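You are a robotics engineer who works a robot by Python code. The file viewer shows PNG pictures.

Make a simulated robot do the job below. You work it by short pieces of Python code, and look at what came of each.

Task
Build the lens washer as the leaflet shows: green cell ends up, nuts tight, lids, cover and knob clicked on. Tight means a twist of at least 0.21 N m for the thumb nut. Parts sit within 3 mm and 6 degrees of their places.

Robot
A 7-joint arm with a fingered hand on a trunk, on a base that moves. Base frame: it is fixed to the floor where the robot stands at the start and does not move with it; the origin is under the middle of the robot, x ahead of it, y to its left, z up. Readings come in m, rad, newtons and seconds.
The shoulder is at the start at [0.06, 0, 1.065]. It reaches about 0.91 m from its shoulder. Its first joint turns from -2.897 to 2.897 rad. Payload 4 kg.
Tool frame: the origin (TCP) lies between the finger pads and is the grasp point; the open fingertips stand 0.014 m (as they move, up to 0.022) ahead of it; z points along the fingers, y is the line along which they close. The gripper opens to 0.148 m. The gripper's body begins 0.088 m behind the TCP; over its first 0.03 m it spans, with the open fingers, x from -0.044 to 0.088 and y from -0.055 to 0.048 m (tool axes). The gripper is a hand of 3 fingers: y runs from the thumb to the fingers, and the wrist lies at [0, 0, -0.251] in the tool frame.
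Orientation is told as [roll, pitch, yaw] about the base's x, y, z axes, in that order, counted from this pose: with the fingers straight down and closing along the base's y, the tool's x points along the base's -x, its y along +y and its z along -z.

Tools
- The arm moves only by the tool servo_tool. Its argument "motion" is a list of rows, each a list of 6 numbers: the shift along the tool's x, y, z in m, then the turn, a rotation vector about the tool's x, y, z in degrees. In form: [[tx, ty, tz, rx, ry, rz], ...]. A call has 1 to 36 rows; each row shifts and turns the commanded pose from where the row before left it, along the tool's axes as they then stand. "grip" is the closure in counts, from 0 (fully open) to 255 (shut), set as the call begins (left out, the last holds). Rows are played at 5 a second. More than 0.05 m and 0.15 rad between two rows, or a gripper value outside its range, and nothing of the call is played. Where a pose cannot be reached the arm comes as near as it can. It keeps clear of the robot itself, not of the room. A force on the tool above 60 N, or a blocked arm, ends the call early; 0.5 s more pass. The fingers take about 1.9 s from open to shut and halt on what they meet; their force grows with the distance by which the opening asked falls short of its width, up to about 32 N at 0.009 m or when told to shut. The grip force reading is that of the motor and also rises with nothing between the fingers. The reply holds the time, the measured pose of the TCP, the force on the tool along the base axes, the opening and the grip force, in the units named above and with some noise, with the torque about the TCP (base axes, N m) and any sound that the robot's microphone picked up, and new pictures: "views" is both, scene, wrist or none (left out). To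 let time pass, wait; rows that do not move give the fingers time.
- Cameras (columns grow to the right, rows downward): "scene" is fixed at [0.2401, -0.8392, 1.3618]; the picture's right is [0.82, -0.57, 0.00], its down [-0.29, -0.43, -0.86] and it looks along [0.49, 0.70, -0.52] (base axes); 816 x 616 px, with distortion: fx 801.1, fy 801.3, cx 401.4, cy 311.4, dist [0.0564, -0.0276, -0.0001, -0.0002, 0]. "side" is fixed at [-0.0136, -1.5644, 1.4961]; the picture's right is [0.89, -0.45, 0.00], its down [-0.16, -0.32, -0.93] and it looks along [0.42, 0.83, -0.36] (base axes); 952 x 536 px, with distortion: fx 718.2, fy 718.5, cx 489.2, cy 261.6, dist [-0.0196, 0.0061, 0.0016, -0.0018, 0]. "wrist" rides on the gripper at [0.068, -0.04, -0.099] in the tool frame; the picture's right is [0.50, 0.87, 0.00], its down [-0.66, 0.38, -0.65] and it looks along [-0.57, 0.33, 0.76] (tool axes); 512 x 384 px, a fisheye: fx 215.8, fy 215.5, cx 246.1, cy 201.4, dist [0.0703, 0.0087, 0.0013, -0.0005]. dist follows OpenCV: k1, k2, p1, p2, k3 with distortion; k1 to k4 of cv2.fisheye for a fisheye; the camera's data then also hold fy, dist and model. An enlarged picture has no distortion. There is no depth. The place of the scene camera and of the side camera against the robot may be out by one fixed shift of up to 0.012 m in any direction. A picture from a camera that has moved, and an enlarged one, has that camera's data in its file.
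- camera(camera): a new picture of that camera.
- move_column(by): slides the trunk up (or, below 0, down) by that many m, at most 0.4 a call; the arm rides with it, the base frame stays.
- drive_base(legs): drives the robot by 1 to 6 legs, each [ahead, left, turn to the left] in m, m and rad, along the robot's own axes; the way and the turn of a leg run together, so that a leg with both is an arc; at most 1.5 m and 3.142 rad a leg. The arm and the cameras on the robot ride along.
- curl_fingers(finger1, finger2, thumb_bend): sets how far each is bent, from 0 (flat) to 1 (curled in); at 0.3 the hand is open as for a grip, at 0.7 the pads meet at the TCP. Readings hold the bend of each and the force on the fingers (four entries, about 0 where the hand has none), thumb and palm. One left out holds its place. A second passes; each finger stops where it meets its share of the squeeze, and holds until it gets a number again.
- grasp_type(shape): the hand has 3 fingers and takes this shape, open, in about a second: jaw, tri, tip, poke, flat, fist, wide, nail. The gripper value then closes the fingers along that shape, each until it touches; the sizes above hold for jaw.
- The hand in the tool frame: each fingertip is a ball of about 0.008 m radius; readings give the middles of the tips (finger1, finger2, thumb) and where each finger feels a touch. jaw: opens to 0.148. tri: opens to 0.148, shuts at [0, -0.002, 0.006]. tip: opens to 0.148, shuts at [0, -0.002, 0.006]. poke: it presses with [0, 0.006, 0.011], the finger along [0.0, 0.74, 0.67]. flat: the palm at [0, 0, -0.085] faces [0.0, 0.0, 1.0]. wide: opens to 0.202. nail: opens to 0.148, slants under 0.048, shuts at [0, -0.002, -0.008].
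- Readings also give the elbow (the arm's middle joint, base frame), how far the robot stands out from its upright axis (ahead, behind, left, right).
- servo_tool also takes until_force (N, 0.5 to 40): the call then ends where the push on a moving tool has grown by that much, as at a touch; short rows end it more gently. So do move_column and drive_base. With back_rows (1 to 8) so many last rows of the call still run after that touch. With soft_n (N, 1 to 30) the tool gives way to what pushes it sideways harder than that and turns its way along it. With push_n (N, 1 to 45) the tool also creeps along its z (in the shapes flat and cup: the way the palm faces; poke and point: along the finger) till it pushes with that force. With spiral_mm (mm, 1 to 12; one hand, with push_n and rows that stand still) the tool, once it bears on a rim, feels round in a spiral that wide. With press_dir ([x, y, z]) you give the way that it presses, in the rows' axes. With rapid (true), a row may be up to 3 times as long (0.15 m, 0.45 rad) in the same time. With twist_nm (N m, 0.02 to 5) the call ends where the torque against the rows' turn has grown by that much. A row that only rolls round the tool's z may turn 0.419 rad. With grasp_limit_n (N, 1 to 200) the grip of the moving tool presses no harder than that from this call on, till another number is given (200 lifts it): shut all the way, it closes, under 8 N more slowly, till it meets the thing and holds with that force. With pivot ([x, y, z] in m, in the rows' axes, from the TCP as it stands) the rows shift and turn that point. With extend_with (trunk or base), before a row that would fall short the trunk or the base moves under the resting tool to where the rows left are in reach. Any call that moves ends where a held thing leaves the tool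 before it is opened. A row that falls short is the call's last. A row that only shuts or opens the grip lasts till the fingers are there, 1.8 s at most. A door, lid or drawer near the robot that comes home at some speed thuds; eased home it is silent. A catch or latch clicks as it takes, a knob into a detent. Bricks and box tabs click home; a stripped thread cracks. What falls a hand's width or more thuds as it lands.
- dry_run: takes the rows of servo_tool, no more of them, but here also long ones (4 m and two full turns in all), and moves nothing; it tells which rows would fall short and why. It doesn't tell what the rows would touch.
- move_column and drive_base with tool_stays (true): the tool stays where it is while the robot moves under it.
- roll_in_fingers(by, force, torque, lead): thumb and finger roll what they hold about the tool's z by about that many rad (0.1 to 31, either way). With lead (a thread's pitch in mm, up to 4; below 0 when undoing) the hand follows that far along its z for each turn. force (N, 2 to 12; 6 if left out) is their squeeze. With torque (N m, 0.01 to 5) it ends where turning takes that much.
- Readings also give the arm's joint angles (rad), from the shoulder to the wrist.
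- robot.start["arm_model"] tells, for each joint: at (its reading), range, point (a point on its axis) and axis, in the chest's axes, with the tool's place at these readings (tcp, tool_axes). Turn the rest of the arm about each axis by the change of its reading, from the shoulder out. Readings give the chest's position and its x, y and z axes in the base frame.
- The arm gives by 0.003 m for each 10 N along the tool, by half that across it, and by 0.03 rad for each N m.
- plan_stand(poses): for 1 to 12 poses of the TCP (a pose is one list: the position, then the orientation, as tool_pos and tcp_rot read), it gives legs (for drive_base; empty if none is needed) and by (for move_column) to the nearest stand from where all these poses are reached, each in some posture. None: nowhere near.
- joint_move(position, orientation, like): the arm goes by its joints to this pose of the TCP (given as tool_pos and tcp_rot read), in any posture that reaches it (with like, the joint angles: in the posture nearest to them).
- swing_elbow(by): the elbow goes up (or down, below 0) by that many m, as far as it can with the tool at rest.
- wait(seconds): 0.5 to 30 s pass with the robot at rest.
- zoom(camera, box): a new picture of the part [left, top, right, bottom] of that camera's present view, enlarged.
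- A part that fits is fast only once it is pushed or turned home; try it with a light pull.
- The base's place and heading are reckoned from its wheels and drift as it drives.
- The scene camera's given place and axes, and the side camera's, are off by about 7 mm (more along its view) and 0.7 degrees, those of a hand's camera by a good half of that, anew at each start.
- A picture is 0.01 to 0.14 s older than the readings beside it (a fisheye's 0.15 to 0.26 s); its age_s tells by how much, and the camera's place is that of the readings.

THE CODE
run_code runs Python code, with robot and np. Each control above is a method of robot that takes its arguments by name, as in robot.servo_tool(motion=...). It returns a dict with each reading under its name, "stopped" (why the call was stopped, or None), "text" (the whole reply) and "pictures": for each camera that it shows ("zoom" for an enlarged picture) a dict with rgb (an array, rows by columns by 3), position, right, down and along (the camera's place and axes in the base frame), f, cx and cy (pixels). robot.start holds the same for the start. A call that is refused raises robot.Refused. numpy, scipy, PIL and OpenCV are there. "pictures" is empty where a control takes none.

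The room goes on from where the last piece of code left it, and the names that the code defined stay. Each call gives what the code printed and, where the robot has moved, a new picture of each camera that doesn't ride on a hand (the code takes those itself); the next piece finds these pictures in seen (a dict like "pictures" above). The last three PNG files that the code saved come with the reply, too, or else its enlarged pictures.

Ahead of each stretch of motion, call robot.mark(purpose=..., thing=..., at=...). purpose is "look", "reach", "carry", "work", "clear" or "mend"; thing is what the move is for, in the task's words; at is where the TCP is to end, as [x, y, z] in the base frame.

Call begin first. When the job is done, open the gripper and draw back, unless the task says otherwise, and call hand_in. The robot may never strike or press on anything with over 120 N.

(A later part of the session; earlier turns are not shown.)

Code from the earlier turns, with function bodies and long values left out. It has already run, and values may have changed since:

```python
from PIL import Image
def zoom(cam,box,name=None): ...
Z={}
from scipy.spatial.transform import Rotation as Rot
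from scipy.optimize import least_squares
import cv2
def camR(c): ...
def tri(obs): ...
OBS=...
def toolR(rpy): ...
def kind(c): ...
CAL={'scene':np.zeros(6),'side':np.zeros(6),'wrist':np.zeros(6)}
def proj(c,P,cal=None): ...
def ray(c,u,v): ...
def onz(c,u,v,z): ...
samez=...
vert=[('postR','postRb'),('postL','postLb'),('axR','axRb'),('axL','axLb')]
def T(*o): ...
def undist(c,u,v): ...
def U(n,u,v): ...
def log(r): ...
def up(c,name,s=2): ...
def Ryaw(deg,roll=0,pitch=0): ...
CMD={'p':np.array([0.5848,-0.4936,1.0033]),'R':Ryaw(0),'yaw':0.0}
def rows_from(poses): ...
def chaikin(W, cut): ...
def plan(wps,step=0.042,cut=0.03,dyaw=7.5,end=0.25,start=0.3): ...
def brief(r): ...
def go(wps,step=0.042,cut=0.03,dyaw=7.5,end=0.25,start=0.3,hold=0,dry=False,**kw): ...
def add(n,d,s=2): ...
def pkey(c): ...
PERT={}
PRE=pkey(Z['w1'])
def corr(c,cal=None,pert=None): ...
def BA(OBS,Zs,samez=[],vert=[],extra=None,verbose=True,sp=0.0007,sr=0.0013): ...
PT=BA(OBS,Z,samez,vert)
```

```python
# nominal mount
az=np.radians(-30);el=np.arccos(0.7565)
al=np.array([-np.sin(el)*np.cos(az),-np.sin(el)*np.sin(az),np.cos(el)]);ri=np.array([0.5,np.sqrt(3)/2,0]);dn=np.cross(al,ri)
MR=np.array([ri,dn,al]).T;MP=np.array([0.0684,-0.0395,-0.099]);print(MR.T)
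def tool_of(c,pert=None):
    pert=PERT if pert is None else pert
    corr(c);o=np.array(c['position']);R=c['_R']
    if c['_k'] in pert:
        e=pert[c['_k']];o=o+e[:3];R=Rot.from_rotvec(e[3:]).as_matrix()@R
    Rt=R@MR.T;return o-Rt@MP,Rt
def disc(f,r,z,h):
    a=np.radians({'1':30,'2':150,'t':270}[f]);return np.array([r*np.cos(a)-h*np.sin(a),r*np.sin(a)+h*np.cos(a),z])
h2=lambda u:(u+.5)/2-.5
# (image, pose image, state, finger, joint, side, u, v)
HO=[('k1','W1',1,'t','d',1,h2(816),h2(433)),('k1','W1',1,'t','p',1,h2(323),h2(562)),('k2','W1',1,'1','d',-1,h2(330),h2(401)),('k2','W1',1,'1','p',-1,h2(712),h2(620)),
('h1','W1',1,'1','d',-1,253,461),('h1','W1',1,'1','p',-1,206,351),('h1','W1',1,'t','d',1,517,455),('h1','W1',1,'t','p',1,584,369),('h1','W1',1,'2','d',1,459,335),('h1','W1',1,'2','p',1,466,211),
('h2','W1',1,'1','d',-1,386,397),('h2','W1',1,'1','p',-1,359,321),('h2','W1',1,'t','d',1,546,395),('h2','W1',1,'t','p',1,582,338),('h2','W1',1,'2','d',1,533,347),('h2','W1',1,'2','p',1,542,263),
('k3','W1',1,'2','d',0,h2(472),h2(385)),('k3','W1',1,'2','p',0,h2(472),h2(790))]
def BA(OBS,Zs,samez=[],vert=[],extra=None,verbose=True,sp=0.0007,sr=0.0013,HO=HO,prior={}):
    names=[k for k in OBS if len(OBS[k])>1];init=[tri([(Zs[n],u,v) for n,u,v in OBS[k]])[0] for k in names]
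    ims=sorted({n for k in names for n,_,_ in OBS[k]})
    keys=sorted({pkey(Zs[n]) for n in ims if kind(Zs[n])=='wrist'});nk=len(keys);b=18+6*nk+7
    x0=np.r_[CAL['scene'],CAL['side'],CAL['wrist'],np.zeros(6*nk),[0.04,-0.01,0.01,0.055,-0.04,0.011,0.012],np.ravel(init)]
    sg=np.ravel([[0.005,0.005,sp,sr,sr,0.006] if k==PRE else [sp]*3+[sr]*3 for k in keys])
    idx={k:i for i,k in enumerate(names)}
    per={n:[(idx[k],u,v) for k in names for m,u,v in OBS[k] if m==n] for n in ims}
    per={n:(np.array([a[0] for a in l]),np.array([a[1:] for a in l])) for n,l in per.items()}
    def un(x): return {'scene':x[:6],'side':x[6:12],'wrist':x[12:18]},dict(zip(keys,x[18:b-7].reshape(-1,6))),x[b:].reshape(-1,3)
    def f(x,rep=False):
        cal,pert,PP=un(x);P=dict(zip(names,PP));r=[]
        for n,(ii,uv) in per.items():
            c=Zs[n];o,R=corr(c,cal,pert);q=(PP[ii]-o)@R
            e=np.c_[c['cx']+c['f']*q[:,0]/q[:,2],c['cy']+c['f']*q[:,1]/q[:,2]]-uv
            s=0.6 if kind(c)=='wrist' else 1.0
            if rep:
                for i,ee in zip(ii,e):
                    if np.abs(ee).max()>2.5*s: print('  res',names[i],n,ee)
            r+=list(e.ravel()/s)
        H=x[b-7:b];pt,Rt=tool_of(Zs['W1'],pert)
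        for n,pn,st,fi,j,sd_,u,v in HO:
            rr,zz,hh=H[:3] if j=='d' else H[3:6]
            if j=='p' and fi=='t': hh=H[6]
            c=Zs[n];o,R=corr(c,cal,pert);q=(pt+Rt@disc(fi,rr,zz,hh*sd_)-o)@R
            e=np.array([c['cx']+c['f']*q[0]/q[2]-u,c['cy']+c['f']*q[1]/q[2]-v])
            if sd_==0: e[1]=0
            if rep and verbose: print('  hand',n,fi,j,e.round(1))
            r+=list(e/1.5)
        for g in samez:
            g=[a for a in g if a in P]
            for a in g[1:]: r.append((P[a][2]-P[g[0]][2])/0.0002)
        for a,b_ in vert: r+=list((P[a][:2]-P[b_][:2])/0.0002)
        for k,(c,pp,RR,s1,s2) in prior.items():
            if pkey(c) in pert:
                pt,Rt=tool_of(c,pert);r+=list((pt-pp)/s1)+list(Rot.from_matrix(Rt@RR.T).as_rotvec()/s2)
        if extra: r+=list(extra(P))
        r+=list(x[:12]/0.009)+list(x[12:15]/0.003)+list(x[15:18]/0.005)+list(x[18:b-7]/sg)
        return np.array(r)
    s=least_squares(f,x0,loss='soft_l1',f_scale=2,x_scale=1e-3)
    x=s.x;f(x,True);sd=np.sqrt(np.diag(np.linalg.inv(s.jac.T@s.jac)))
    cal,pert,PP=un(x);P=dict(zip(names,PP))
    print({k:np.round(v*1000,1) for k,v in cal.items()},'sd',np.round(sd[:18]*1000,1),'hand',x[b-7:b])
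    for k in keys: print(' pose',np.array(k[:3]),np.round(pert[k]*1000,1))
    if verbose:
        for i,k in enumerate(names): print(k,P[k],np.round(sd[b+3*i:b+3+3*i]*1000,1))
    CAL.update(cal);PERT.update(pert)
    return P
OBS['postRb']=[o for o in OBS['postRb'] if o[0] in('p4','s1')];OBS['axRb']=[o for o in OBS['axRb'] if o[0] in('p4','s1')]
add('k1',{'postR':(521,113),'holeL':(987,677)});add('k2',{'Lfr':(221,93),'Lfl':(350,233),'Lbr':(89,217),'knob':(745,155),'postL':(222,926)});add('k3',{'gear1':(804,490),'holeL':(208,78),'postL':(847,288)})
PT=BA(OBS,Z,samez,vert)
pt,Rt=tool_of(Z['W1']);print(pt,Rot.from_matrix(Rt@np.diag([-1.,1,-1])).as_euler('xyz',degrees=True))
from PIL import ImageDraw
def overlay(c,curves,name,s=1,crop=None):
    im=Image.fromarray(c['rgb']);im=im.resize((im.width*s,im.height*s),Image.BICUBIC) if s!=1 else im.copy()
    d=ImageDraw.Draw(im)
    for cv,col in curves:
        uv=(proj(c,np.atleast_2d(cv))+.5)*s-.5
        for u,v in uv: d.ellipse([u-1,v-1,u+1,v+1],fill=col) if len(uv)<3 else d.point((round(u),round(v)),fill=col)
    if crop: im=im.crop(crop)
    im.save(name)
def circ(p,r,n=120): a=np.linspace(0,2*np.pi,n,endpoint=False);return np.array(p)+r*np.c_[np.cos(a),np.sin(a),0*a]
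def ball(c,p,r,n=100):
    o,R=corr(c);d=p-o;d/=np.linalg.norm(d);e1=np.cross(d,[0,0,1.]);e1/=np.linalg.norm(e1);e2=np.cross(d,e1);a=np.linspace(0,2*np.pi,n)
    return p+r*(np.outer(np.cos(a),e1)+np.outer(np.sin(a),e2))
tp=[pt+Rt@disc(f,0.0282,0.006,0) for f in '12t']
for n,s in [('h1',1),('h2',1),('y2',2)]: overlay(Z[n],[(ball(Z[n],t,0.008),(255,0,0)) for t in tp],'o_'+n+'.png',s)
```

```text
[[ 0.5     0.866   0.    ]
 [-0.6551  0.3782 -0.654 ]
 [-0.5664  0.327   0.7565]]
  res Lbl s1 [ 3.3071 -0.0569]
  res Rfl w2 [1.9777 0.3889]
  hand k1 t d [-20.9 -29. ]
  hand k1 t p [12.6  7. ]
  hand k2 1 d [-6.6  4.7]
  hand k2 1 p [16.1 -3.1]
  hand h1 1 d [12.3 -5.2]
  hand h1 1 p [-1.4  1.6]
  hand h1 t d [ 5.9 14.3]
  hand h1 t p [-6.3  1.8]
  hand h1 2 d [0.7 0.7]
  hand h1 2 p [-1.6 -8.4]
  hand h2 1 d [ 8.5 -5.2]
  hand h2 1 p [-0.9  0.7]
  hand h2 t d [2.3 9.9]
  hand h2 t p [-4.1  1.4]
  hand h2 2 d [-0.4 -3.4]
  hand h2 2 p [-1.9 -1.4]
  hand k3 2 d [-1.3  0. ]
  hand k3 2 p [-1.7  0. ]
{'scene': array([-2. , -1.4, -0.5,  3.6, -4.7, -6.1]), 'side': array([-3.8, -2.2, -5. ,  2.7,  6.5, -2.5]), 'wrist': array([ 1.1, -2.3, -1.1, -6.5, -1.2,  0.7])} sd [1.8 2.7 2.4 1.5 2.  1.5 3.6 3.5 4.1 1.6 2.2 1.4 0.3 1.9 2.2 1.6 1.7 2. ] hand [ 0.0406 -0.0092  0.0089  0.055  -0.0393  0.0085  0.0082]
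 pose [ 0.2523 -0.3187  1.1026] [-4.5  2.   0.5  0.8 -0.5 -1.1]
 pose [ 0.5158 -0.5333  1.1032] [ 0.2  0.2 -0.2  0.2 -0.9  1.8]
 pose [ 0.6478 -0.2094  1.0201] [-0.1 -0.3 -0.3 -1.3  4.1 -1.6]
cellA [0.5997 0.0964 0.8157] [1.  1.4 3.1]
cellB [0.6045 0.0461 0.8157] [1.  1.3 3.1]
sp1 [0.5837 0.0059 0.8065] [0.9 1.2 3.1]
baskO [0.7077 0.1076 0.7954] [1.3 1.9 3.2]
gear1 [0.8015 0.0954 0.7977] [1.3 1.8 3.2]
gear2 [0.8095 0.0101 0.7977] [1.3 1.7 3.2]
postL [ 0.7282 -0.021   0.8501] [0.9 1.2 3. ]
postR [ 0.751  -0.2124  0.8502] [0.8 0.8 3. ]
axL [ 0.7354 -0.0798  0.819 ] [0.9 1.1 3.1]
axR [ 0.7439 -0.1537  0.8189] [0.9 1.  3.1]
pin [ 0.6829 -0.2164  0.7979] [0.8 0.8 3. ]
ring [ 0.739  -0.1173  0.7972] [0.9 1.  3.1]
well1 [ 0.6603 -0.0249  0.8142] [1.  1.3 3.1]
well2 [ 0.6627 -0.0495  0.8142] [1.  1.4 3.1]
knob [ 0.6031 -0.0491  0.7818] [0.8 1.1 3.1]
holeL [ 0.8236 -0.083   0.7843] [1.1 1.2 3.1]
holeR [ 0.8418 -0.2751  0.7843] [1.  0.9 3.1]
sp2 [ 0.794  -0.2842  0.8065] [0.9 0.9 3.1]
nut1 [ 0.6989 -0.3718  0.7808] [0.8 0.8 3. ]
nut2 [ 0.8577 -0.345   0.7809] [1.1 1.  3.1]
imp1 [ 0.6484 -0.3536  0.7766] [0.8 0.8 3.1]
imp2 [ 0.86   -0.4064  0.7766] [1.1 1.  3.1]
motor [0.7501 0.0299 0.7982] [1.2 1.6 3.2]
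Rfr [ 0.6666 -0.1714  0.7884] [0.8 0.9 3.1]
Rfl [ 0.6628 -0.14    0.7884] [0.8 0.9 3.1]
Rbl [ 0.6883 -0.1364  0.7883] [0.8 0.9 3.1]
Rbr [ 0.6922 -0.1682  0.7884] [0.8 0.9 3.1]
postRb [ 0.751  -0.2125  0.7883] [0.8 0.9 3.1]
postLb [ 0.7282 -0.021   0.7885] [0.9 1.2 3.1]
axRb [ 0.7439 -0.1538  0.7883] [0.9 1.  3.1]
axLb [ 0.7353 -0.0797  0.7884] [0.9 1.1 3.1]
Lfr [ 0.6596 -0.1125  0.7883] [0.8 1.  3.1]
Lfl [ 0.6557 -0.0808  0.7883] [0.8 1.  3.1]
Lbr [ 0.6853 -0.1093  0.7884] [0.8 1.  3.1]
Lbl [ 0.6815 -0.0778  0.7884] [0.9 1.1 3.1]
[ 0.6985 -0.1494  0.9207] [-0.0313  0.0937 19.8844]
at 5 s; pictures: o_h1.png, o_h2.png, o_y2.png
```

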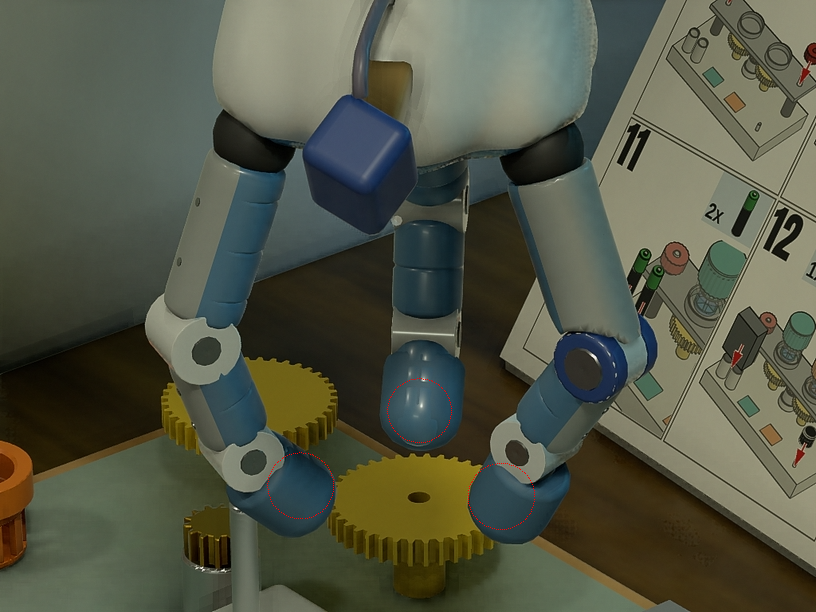

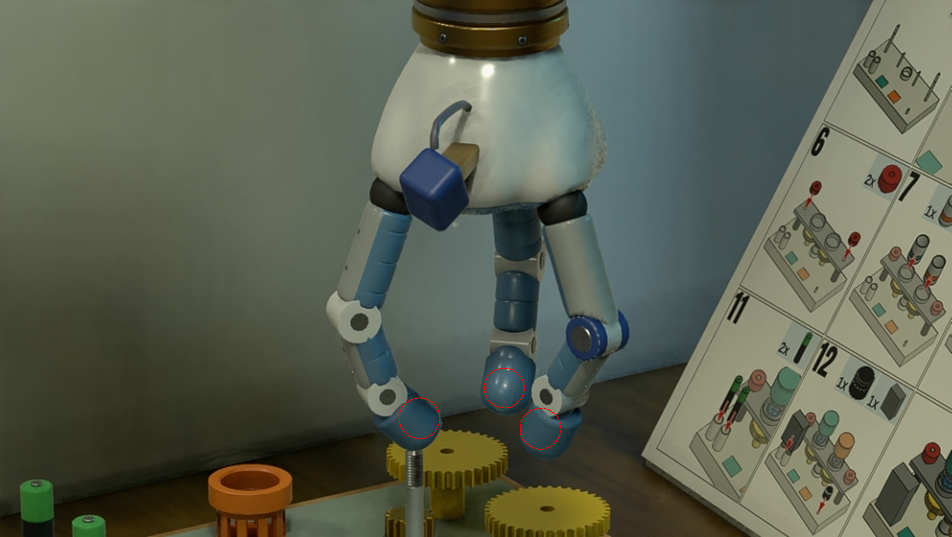

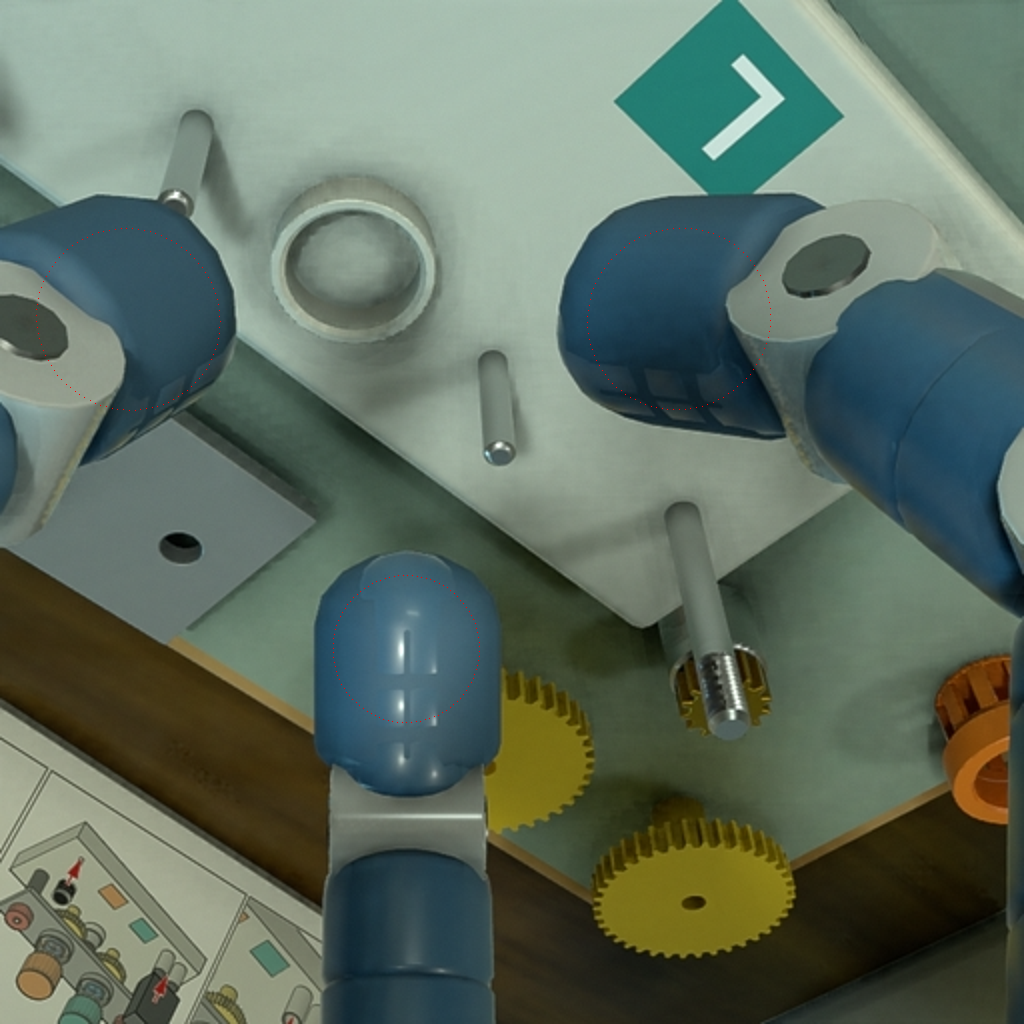

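```python
HO2=[h for h in HO if h[3]!='t']+[('k1','W1',1,'t','p',1,h2(323),h2(562))][:0]
import inspect
_ls=least_squares
def BA(OBS,Zs,samez=[],vert=[],extra=None,verbose=True,sp=0.0007,sr=0.0013,HO=HO,prior={}):
    names=[k for k in OBS if len(OBS[k])>1];init=[tri([(Zs[n],u,v) for n,u,v in OBS[k]])[0] for k in names]
    ims=sorted({n for k in names for n,_,_ in OBS[k]})
    keys=sorted({pkey(Zs[n]) for n in ims if kind(Zs[n])=='wrist'});nk=len(keys);NH=11;b=18+6*nk+NH
    x0=np.r_[CAL['scene'],CAL['side'],CAL['wrist'],np.zeros(6*nk),[0.04,-0.01,0.009,0.055,-0.04,0.009,0.04,-0.01,0.055,-0.04,0.01],np.ravel(init)]
    sg=np.ravel([[0.005,0.005,sp,sr,sr,0.006] if k==PRE else [sp]*3+[sr]*3 for k in keys])
    idx={k:i for i,k in enumerate(names)}
    per={n:[(idx[k],u,v) for k in names for m,u,v in OBS[k] if m==n] for n in ims}
    per={n:(np.array([a[0] for a in l]),np.array([a[1:] for a in l])) for n,l in per.items()}
    def un(x): return {'scene':x[:6],'side':x[6:12],'wrist':x[12:18]},dict(zip(keys,x[18:b-NH].reshape(-1,6))),x[b:].reshape(-1,3)
    def f(x,rep=False):
        cal,pert,PP=un(x);P=dict(zip(names,PP));r=[]
        for n,(ii,uv) in per.items():
            c=Zs[n];o,R=corr(c,cal,pert);q=(PP[ii]-o)@R
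            e=np.c_[c['cx']+c['f']*q[:,0]/q[:,2],c['cy']+c['f']*q[:,1]/q[:,2]]-uv
            s=0.6 if kind(c)=='wrist' else 1.0
            if rep:
                for i,ee in zip(ii,e):
                    if np.abs(ee).max()>2.5*s: print('  res',names[i],n,ee)
            r+=list(e.ravel()/s)
        H=x[b-NH:b];pt,Rt=tool_of(Zs['W1'],pert)
        for n,pn,st,fi,j,sd_,u,v in HO:
            rr,zz,hh=H[:3] if j=='d' else H[3:6]
            if fi=='t': rr,zz,hh=(H[6],H[7],H[2]) if j=='d' else H[8:11]
            c=Zs[n];o,R=corr(c,cal,pert);q=(pt+Rt@disc(fi,rr,zz,hh*sd_)-o)@R
            e=np.array([c['cx']+c['f']*q[0]/q[2]-u,c['cy']+c['f']*q[1]/q[2]-v])
            if sd_==0: e[1]=0
            if rep and verbose==2: print('  hand',n,fi,j,e.round(1))
            r+=list(e/2.0)
        for g in samez:
            g=[a for a in g if a in P]
            for a in g[1:]: r.append((P[a][2]-P[g[0]][2])/0.0002)
        for a,b_ in vert: r+=list((P[a][:2]-P[b_][:2])/0.0002)
        for k,(c,pp,RR,s1,s2) in prior.items():
            if pkey(c) in pert:
                pt,Rt=tool_of(c,pert);r+=list((pt-pp)/s1)+list(Rot.from_matrix(Rt@RR.T).as_rotvec()/s2)
        if extra: r+=list(extra(P))
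        r+=list(x[:12]/0.009)+list(x[12:15]/0.003)+list(x[15:18]/0.005)+list(x[18:b-NH]/sg)
        return np.array(r)
    s=least_squares(f,x0,loss='soft_l1',f_scale=2,x_scale=1e-3)
    x=s.x;f(x,True);sd=np.sqrt(np.diag(np.linalg.inv(s.jac.T@s.jac)))
    cal,pert,PP=un(x);P=dict(zip(names,PP))
    print({k:np.round(v*1000,1) for k,v in cal.items()},'sd',np.round(sd[:18]*1000,1),'hand',x[b-NH:b])
    for k in keys: print(' pose',np.array(k[:3]),np.round(pert[k]*1000,1))
    if verbose:
        for i,k in enumerate(names):
            if k[0] not in 'RL': print(k,P[k],np.round(sd[b+3*i:b+3+3*i]*1000,1))
    CAL.update(cal);PERT.update(pert)
    return P
PT=BA(OBS,Z,samez,vert,verbose=2)
pt,Rt=tool_of(Z['W1']);print(pt,Rot.from_matrix(Rt@np.diag([-1.,1,-1])).as_euler('xyz',degrees=True))
def zat(c,u,v,xy):
    o,d=ray(c,u,v);t=((np.array(xy[:2])-o[:2])@d[:2])/(d[:2]@d[:2]);return (o+t*d)[2]
def rad(c,u,v,p):  # distance of a ray from the vertical axis through p
    o,d=ray(c,u,v);n=np.array([-d[1],d[0]]);n/=np.linalg.norm(n);return (o[:2]-p[:2])@n
def zfront(c,u,v,p,r):
    o,d=ray(c,u,v);a=d[:2]@d[:2];e=o[:2]-p[:2];b_=e@d[:2];t=(-b_-np.sqrt(b_*b_-a*(e@e-r*r)))/a;return (o+t*d)[2]
def meas(n,k,l,r_,fronts=[]):
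    c=Z[n];p=PT[k] if isinstance(k,str) else k;a,b_=rad(c,*l,p),rad(c,*r_,p);R=abs(a-b_)/2
    print(k,'dia %.1f off %.1f'%(2000*R,500*(a+b_)),'top %.4f'%p[2],['%.4f'%zfront(c,u,v,p,R) for u,v in fronts]);return R
meas('p3','sp1',(146,215),(230,215),[(200,359)])
meas('p1','cellA',(168,280),(231,280),[(203,334)])
meas('p2','gear2',(468,280),(700,280),[(584,348)])
meas('p2','gear2',(552,360),(616,360),[(584,390)])
meas('p2','motor',(286,360),(384,345),[(320,361)])
meas('p2','postL',(349,330),(382,330),[(368,457),(364,281)])
meas('p2','axL',(520,490),(547,490),[(533,558)])
meas('p4','pin',(288,410),(318,410),[(303,437)])
meas('p4','ring',(183,100),(324,100),[(253,151)])
meas('p3','well2',(582,200),(673,200),[(630,283)])
meas('p3','knob',(335,390),(449,390),[(396,459)])
meas('p7','nut1',(346,175),(517,175),[(470,253)])
meas('p7','imp1',(63,258),(217,262),[(140,326)])
meas('p1','baskO',(513,215),(669,215),[(593,270)])
meas('p1','baskO',(534,295),(661,295),[(596,330)])
```

```text
res Lbl s1 [ 3.2691 -0.0618]
  res Rfl w2 [2.0319 0.367 ]
  hand k1 t d [-1.5  0.1]
  hand k1 t p [-1.   1.4]
  hand k2 1 d [4.4 0.8]
  hand k2 1 p [0.2 0.4]
  hand h1 1 d [3.8 1.5]
  hand h1 1 p [1.4 3.4]
  hand h1 t d [-2.4 -0.3]
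  hand h1 t p [-1.6  2.8]
  hand h1 2 d [-0.2  2.2]
  hand h1 2 p [-0.7 -6.2]
  hand h2 1 d [ 3.5 -0.7]
  hand h2 1 p [1.  2.4]
  hand h2 t d [-1.5  1.6]
  hand h2 t p [-1.6  1.6]
  hand h2 2 d [ 0.2 -1.2]
  hand h2 2 p [-1.   0.2]
  hand k3 2 d [-0.4  0. ]
  hand k3 2 p [-0.6  0. ]
{'scene': array([-2.4, -0.5, -1. ,  3.5, -4.5, -5.3]), 'side': array([-4.2, -1.4, -4.1,  2.7,  6.5, -1.7]), 'wrist': array([ 1. , -3.4, -2.2, -5.1, -0.8,  1.7])} sd [1.8 2.8 2.4 1.4 2.  1.4 3.6 3.6 4.1 1.6 2.2 1.4 0.4 2.1 2.3 1.6 1.7 1.9] hand [ 0.0428 -0.0067  0.0084  0.0545 -0.0379  0.0087  0.0377 -0.011   0.0572 -0.0393  0.0096]
 pose [ 0.2523 -0.3187  1.1026] [-4.   1.9  0.7  0.6 -1.1 -1.1]
 pose [ 0.5158 -0.5333  1.1032] [ 0.4  0.2 -0.3 -0.  -1.5  1.8]
 pose [ 0.6478 -0.2094  1.0201] [-0.3 -0.2 -0.4 -1.3  3.4 -1.9]
cellA [0.5987 0.095  0.8158] [1.1 1.4 3.3]
cellB [0.6035 0.0447 0.8158] [1.  1.3 3.3]
sp1 [0.5826 0.0045 0.8065] [0.9 1.2 3.2]
baskO [0.7066 0.1061 0.7954] [1.3 1.8 3.4]
gear1 [0.8004 0.0939 0.7976] [1.3 1.7 3.4]
gear2 [0.8083 0.0087 0.7976] [1.3 1.6 3.4]
postL [ 0.7271 -0.0224  0.8501] [0.9 1.2 3.2]
postR [ 0.7497 -0.2137  0.8501] [0.8 0.8 3.2]
axL [ 0.7342 -0.0812  0.8189] [0.9 1.  3.2]
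axR [ 0.7426 -0.1551  0.8189] [0.8 0.9 3.2]
pin [ 0.6816 -0.2177  0.7979] [0.7 0.8 3.2]
ring [ 0.7378 -0.1187  0.7972] [0.9 1.  3.3]
well1 [ 0.6592 -0.0263  0.8142] [1.  1.3 3.3]
well2 [ 0.6616 -0.0509  0.8142] [1.  1.3 3.3]
knob [ 0.602  -0.0504  0.782 ] [0.8 1.1 3.3]
holeL [ 0.8223 -0.0845  0.7843] [1.  1.1 3.3]
holeR [ 0.8403 -0.2764  0.7843] [1.  0.9 3.3]
sp2 [ 0.7925 -0.2856  0.8065] [0.9 0.8 3.2]
nut1 [ 0.6974 -0.373   0.7809] [0.8 0.8 3.2]
nut2 [ 0.856  -0.3463  0.781 ] [1.  0.9 3.2]
imp1 [ 0.6471 -0.3547  0.7766] [0.7 0.8 3.2]
imp2 [ 0.8583 -0.4076  0.7767] [1.1 0.9 3.2]
motor [0.7489 0.0284 0.7982] [1.2 1.6 3.3]
postRb [ 0.7497 -0.2138  0.7883] [0.8 0.8 3.3]
postLb [ 0.7271 -0.0224  0.7885] [0.9 1.2 3.3]
axRb [ 0.7426 -0.1551  0.7884] [0.8 0.9 3.3]
axLb [ 0.7341 -0.0812  0.7884] [0.9 1.1 3.3]
[ 0.6983 -0.1493  0.9206] [-0.0412  0.0582 19.8671]
sp1 dia 18.0 off 0.3 top 0.8065 ['0.7670']
cellA dia 14.3 off -0.2 top 0.8158 ['0.8002']
gear2 dia 56.4 off -0.0 top 0.7976 ['0.7903']
gear2 dia 15.7 off -0.0 top 0.7976 ['0.7668']
motor dia 23.7 off -0.2 top 0.7982 ['0.7869']
postL dia 7.5 off -0.3 top 0.8501 ['0.7883', '0.8347']
axL dia 6.0 off -0.0 top 0.8189 ['0.7888']
pin dia 5.9 off -0.0 top 0.7979 ['0.7888']
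ring dia 30.6 off -0.2 top 0.7972 ['0.7889']
well2 dia 19.8 off 0.2 top 0.8142 ['0.7887']
knob dia 24.2 off -0.0 top 0.7820 ['0.7667']
nut1 dia 29.7 off -0.1 top 0.7809 ['0.7711']
imp1 dia 26.9 off 0.0 top 0.7766 ['0.7661']
baskO dia 38.2 off 0.2 top 0.7954 ['0.7848']
baskO dia 31.4 off -0.1 top 0.7954 ['0.7659']
at 5 s; pictures: none, as the robot has not moved
```

```python
CMD['p']=CMD['p']+np.array([-0.0012,0.0009,0.0002])
NP=[1]
def fish(c,P):
    o,R=corr(c);q=(np.atleast_2d(P)-o)@R
    K=np.array([[c['f'],0,c['cx']],[0,c['fy'],c['cy']],[0,0,1]])
    if c['model']=='fisheye':
        th=np.arctan2(np.hypot(q[:,0],q[:,1]),q[:,2]);k=c['dist'];td=th*(1+k[0]*th**2+k[1]*th**4+k[2]*th**6+k[3]*th**8);s=td/np.hypot(q[:,0],q[:,1])
        return np.c_[c['cx']+c['f']*s*q[:,0],c['cy']+c['fy']*s*q[:,1]]
    return cv2.projectPoints(q,np.zeros(3),np.zeros(3),K,np.array(c['dist'],float))[0][:,0]
def wrist():
    w=robot.camera(camera='wrist')['pictures']['wrist'];NP[0]+=1;Z['W%d'%NP[0]]=w;w['cmd']=(CMD['p'].copy(),CMD['R'].copy());Z['Wn']=w
    pt,Rt=tool_of(w);print('W%d'%NP[0],'cam-tool minus cmd',np.round((pt-CMD['p'])*1000,1),np.round(Rot.from_matrix(Rt@CMD['R'].T).as_rotvec()*1000,1));return w
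def zat3(cam,P,half,name,save=True,s=None):
    c={'wrist':Z.get('Wn'),'scene':Z['C'],'side':Z['S']}[cam]
    u,v=fish(c,P)[0];W_,H_={'wrist':(512,384),'scene':(816,616),'side':(952,536)}[cam]
    hv=half*{'wrist':1,'scene':0.75,'side':0.563}[cam]
    u=np.clip(u,half,W_-half);v=np.clip(v,hv,H_-hv)
    z=zoom(cam,np.round([u-half,v-hv,u+half,v+hv]));Z[name]=z
    if save: up(z,name+'.png',s or (2 if cam=='wrist' else 1))
    return z
robot.mark(purpose='reach',thing='motor',at=[0.749,0.0284,0.7985])
r=go([[0.749,0.0284,0.895,30],[0.749,0.0284,0.835,30]],grip=195)
w=wrist();up(w,'w0.png')
zat3('wrist',PT['motor'],60,'m1');zat3('scene',PT['motor']+[0,0,0.015],68,'m2')
```

```text
t 7.7 pos [0.7497, 0.0273, 0.8336] err [ 0.7 -1.1 -1.4] rot [ 0.    0.   29.97] F [0.4, -0.4, 0.0] T [-0.02, -0.01, -0.03] w 0.0352 ff 0.0 [0.1, 0.1, 0.1, 0.0, 0.0, 0.0] stop None
    ["joints allow a turn about the tool's z of: [5.411, -2.269]"]
W2 cam-tool minus cmd [ 0.2  0.2 -0.6] [ 0.8 -0.5 -0. ]
at 8 s; pictures: scene, side, w0.png, m1.png, m2.png
```

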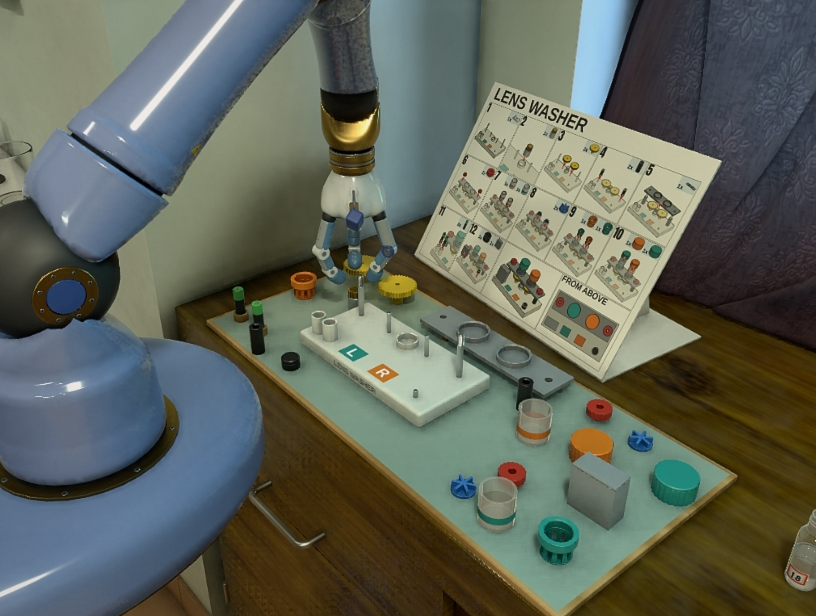

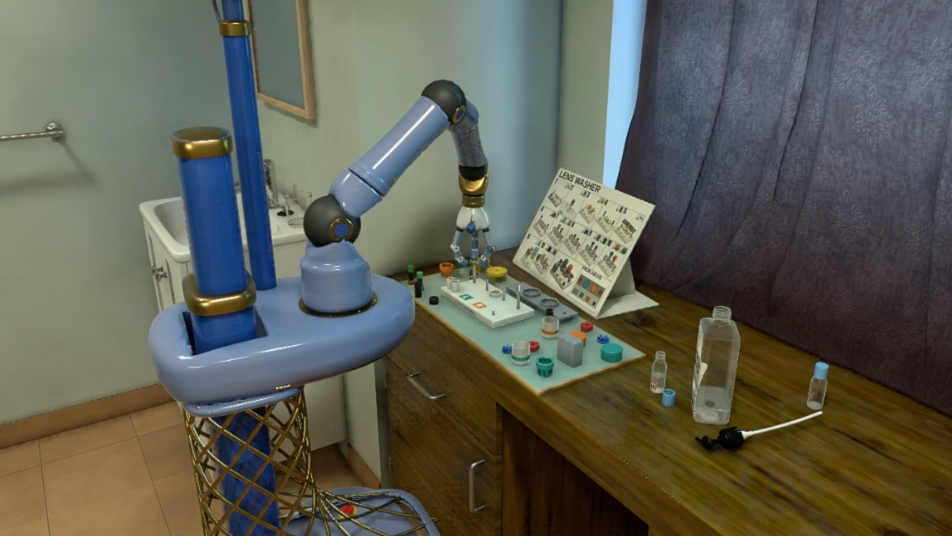

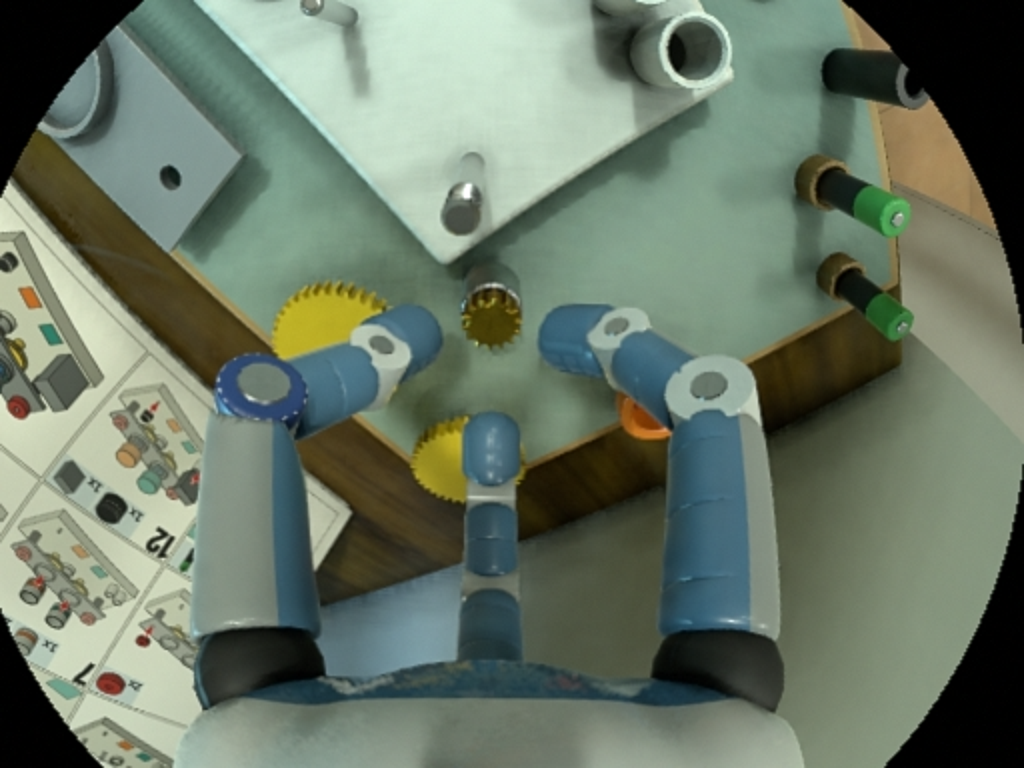

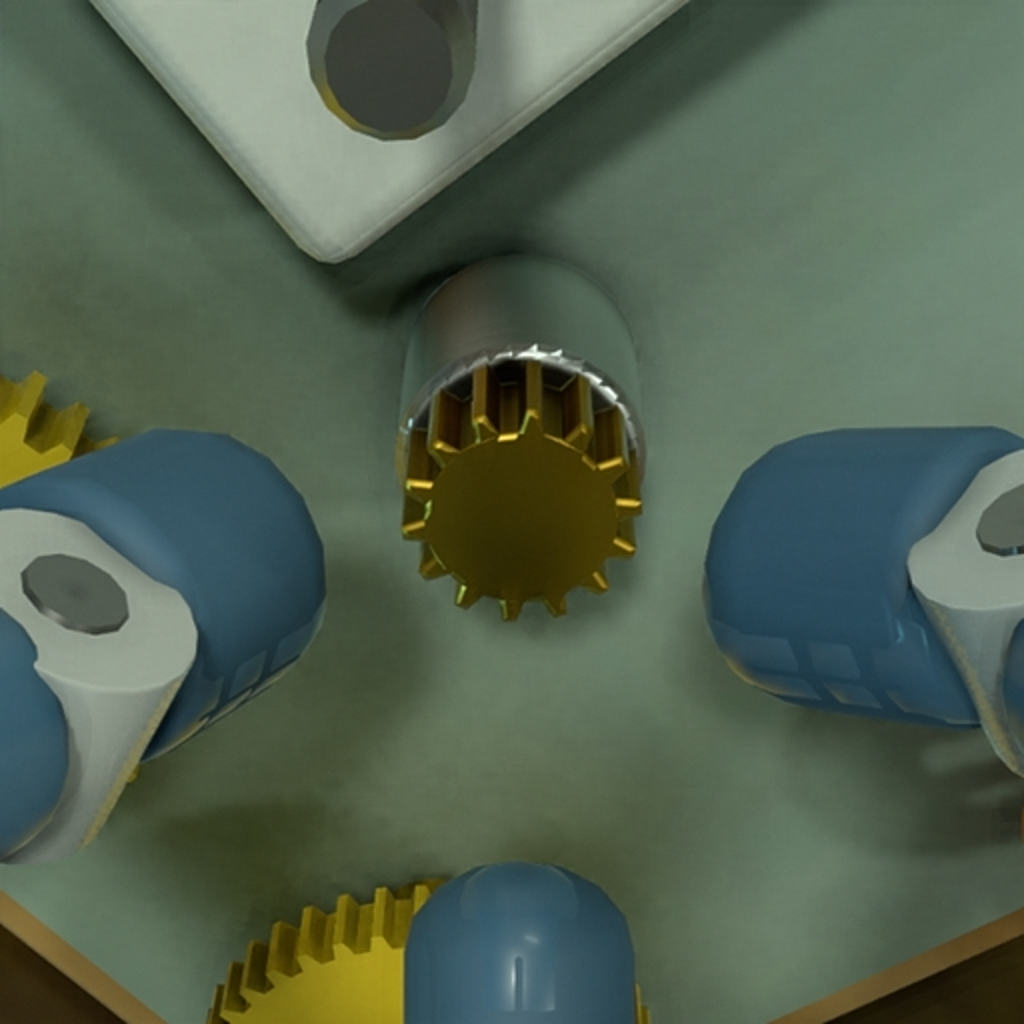

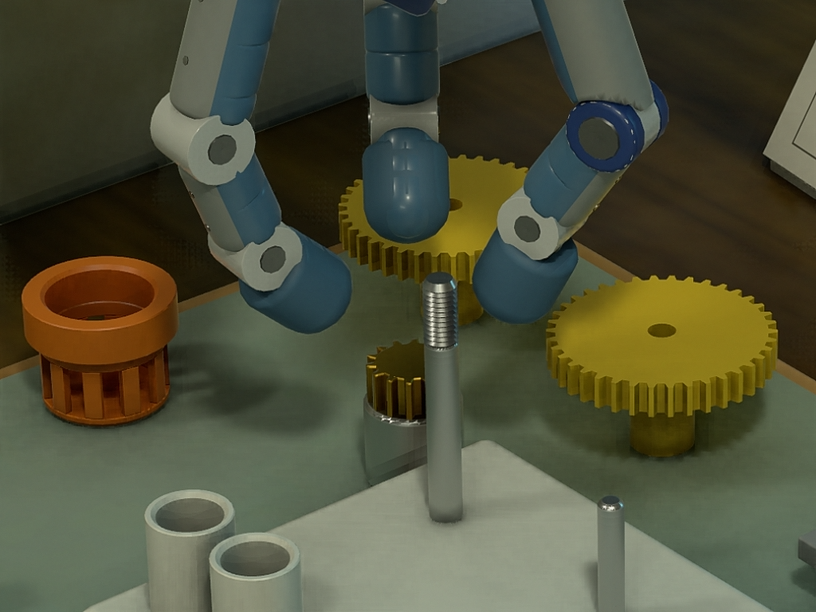

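```python
zat3('wrist',(PT['cellA']+PT['cellB'])/2,55,'m3');zat3('wrist',PT['well1'],50,'m4');zat3('wrist',(PT['holeL']+PT['axL'])/2,70,'m5')
```

```text
at 8 s; pictures: m3.png, m4.png, m5.png
```

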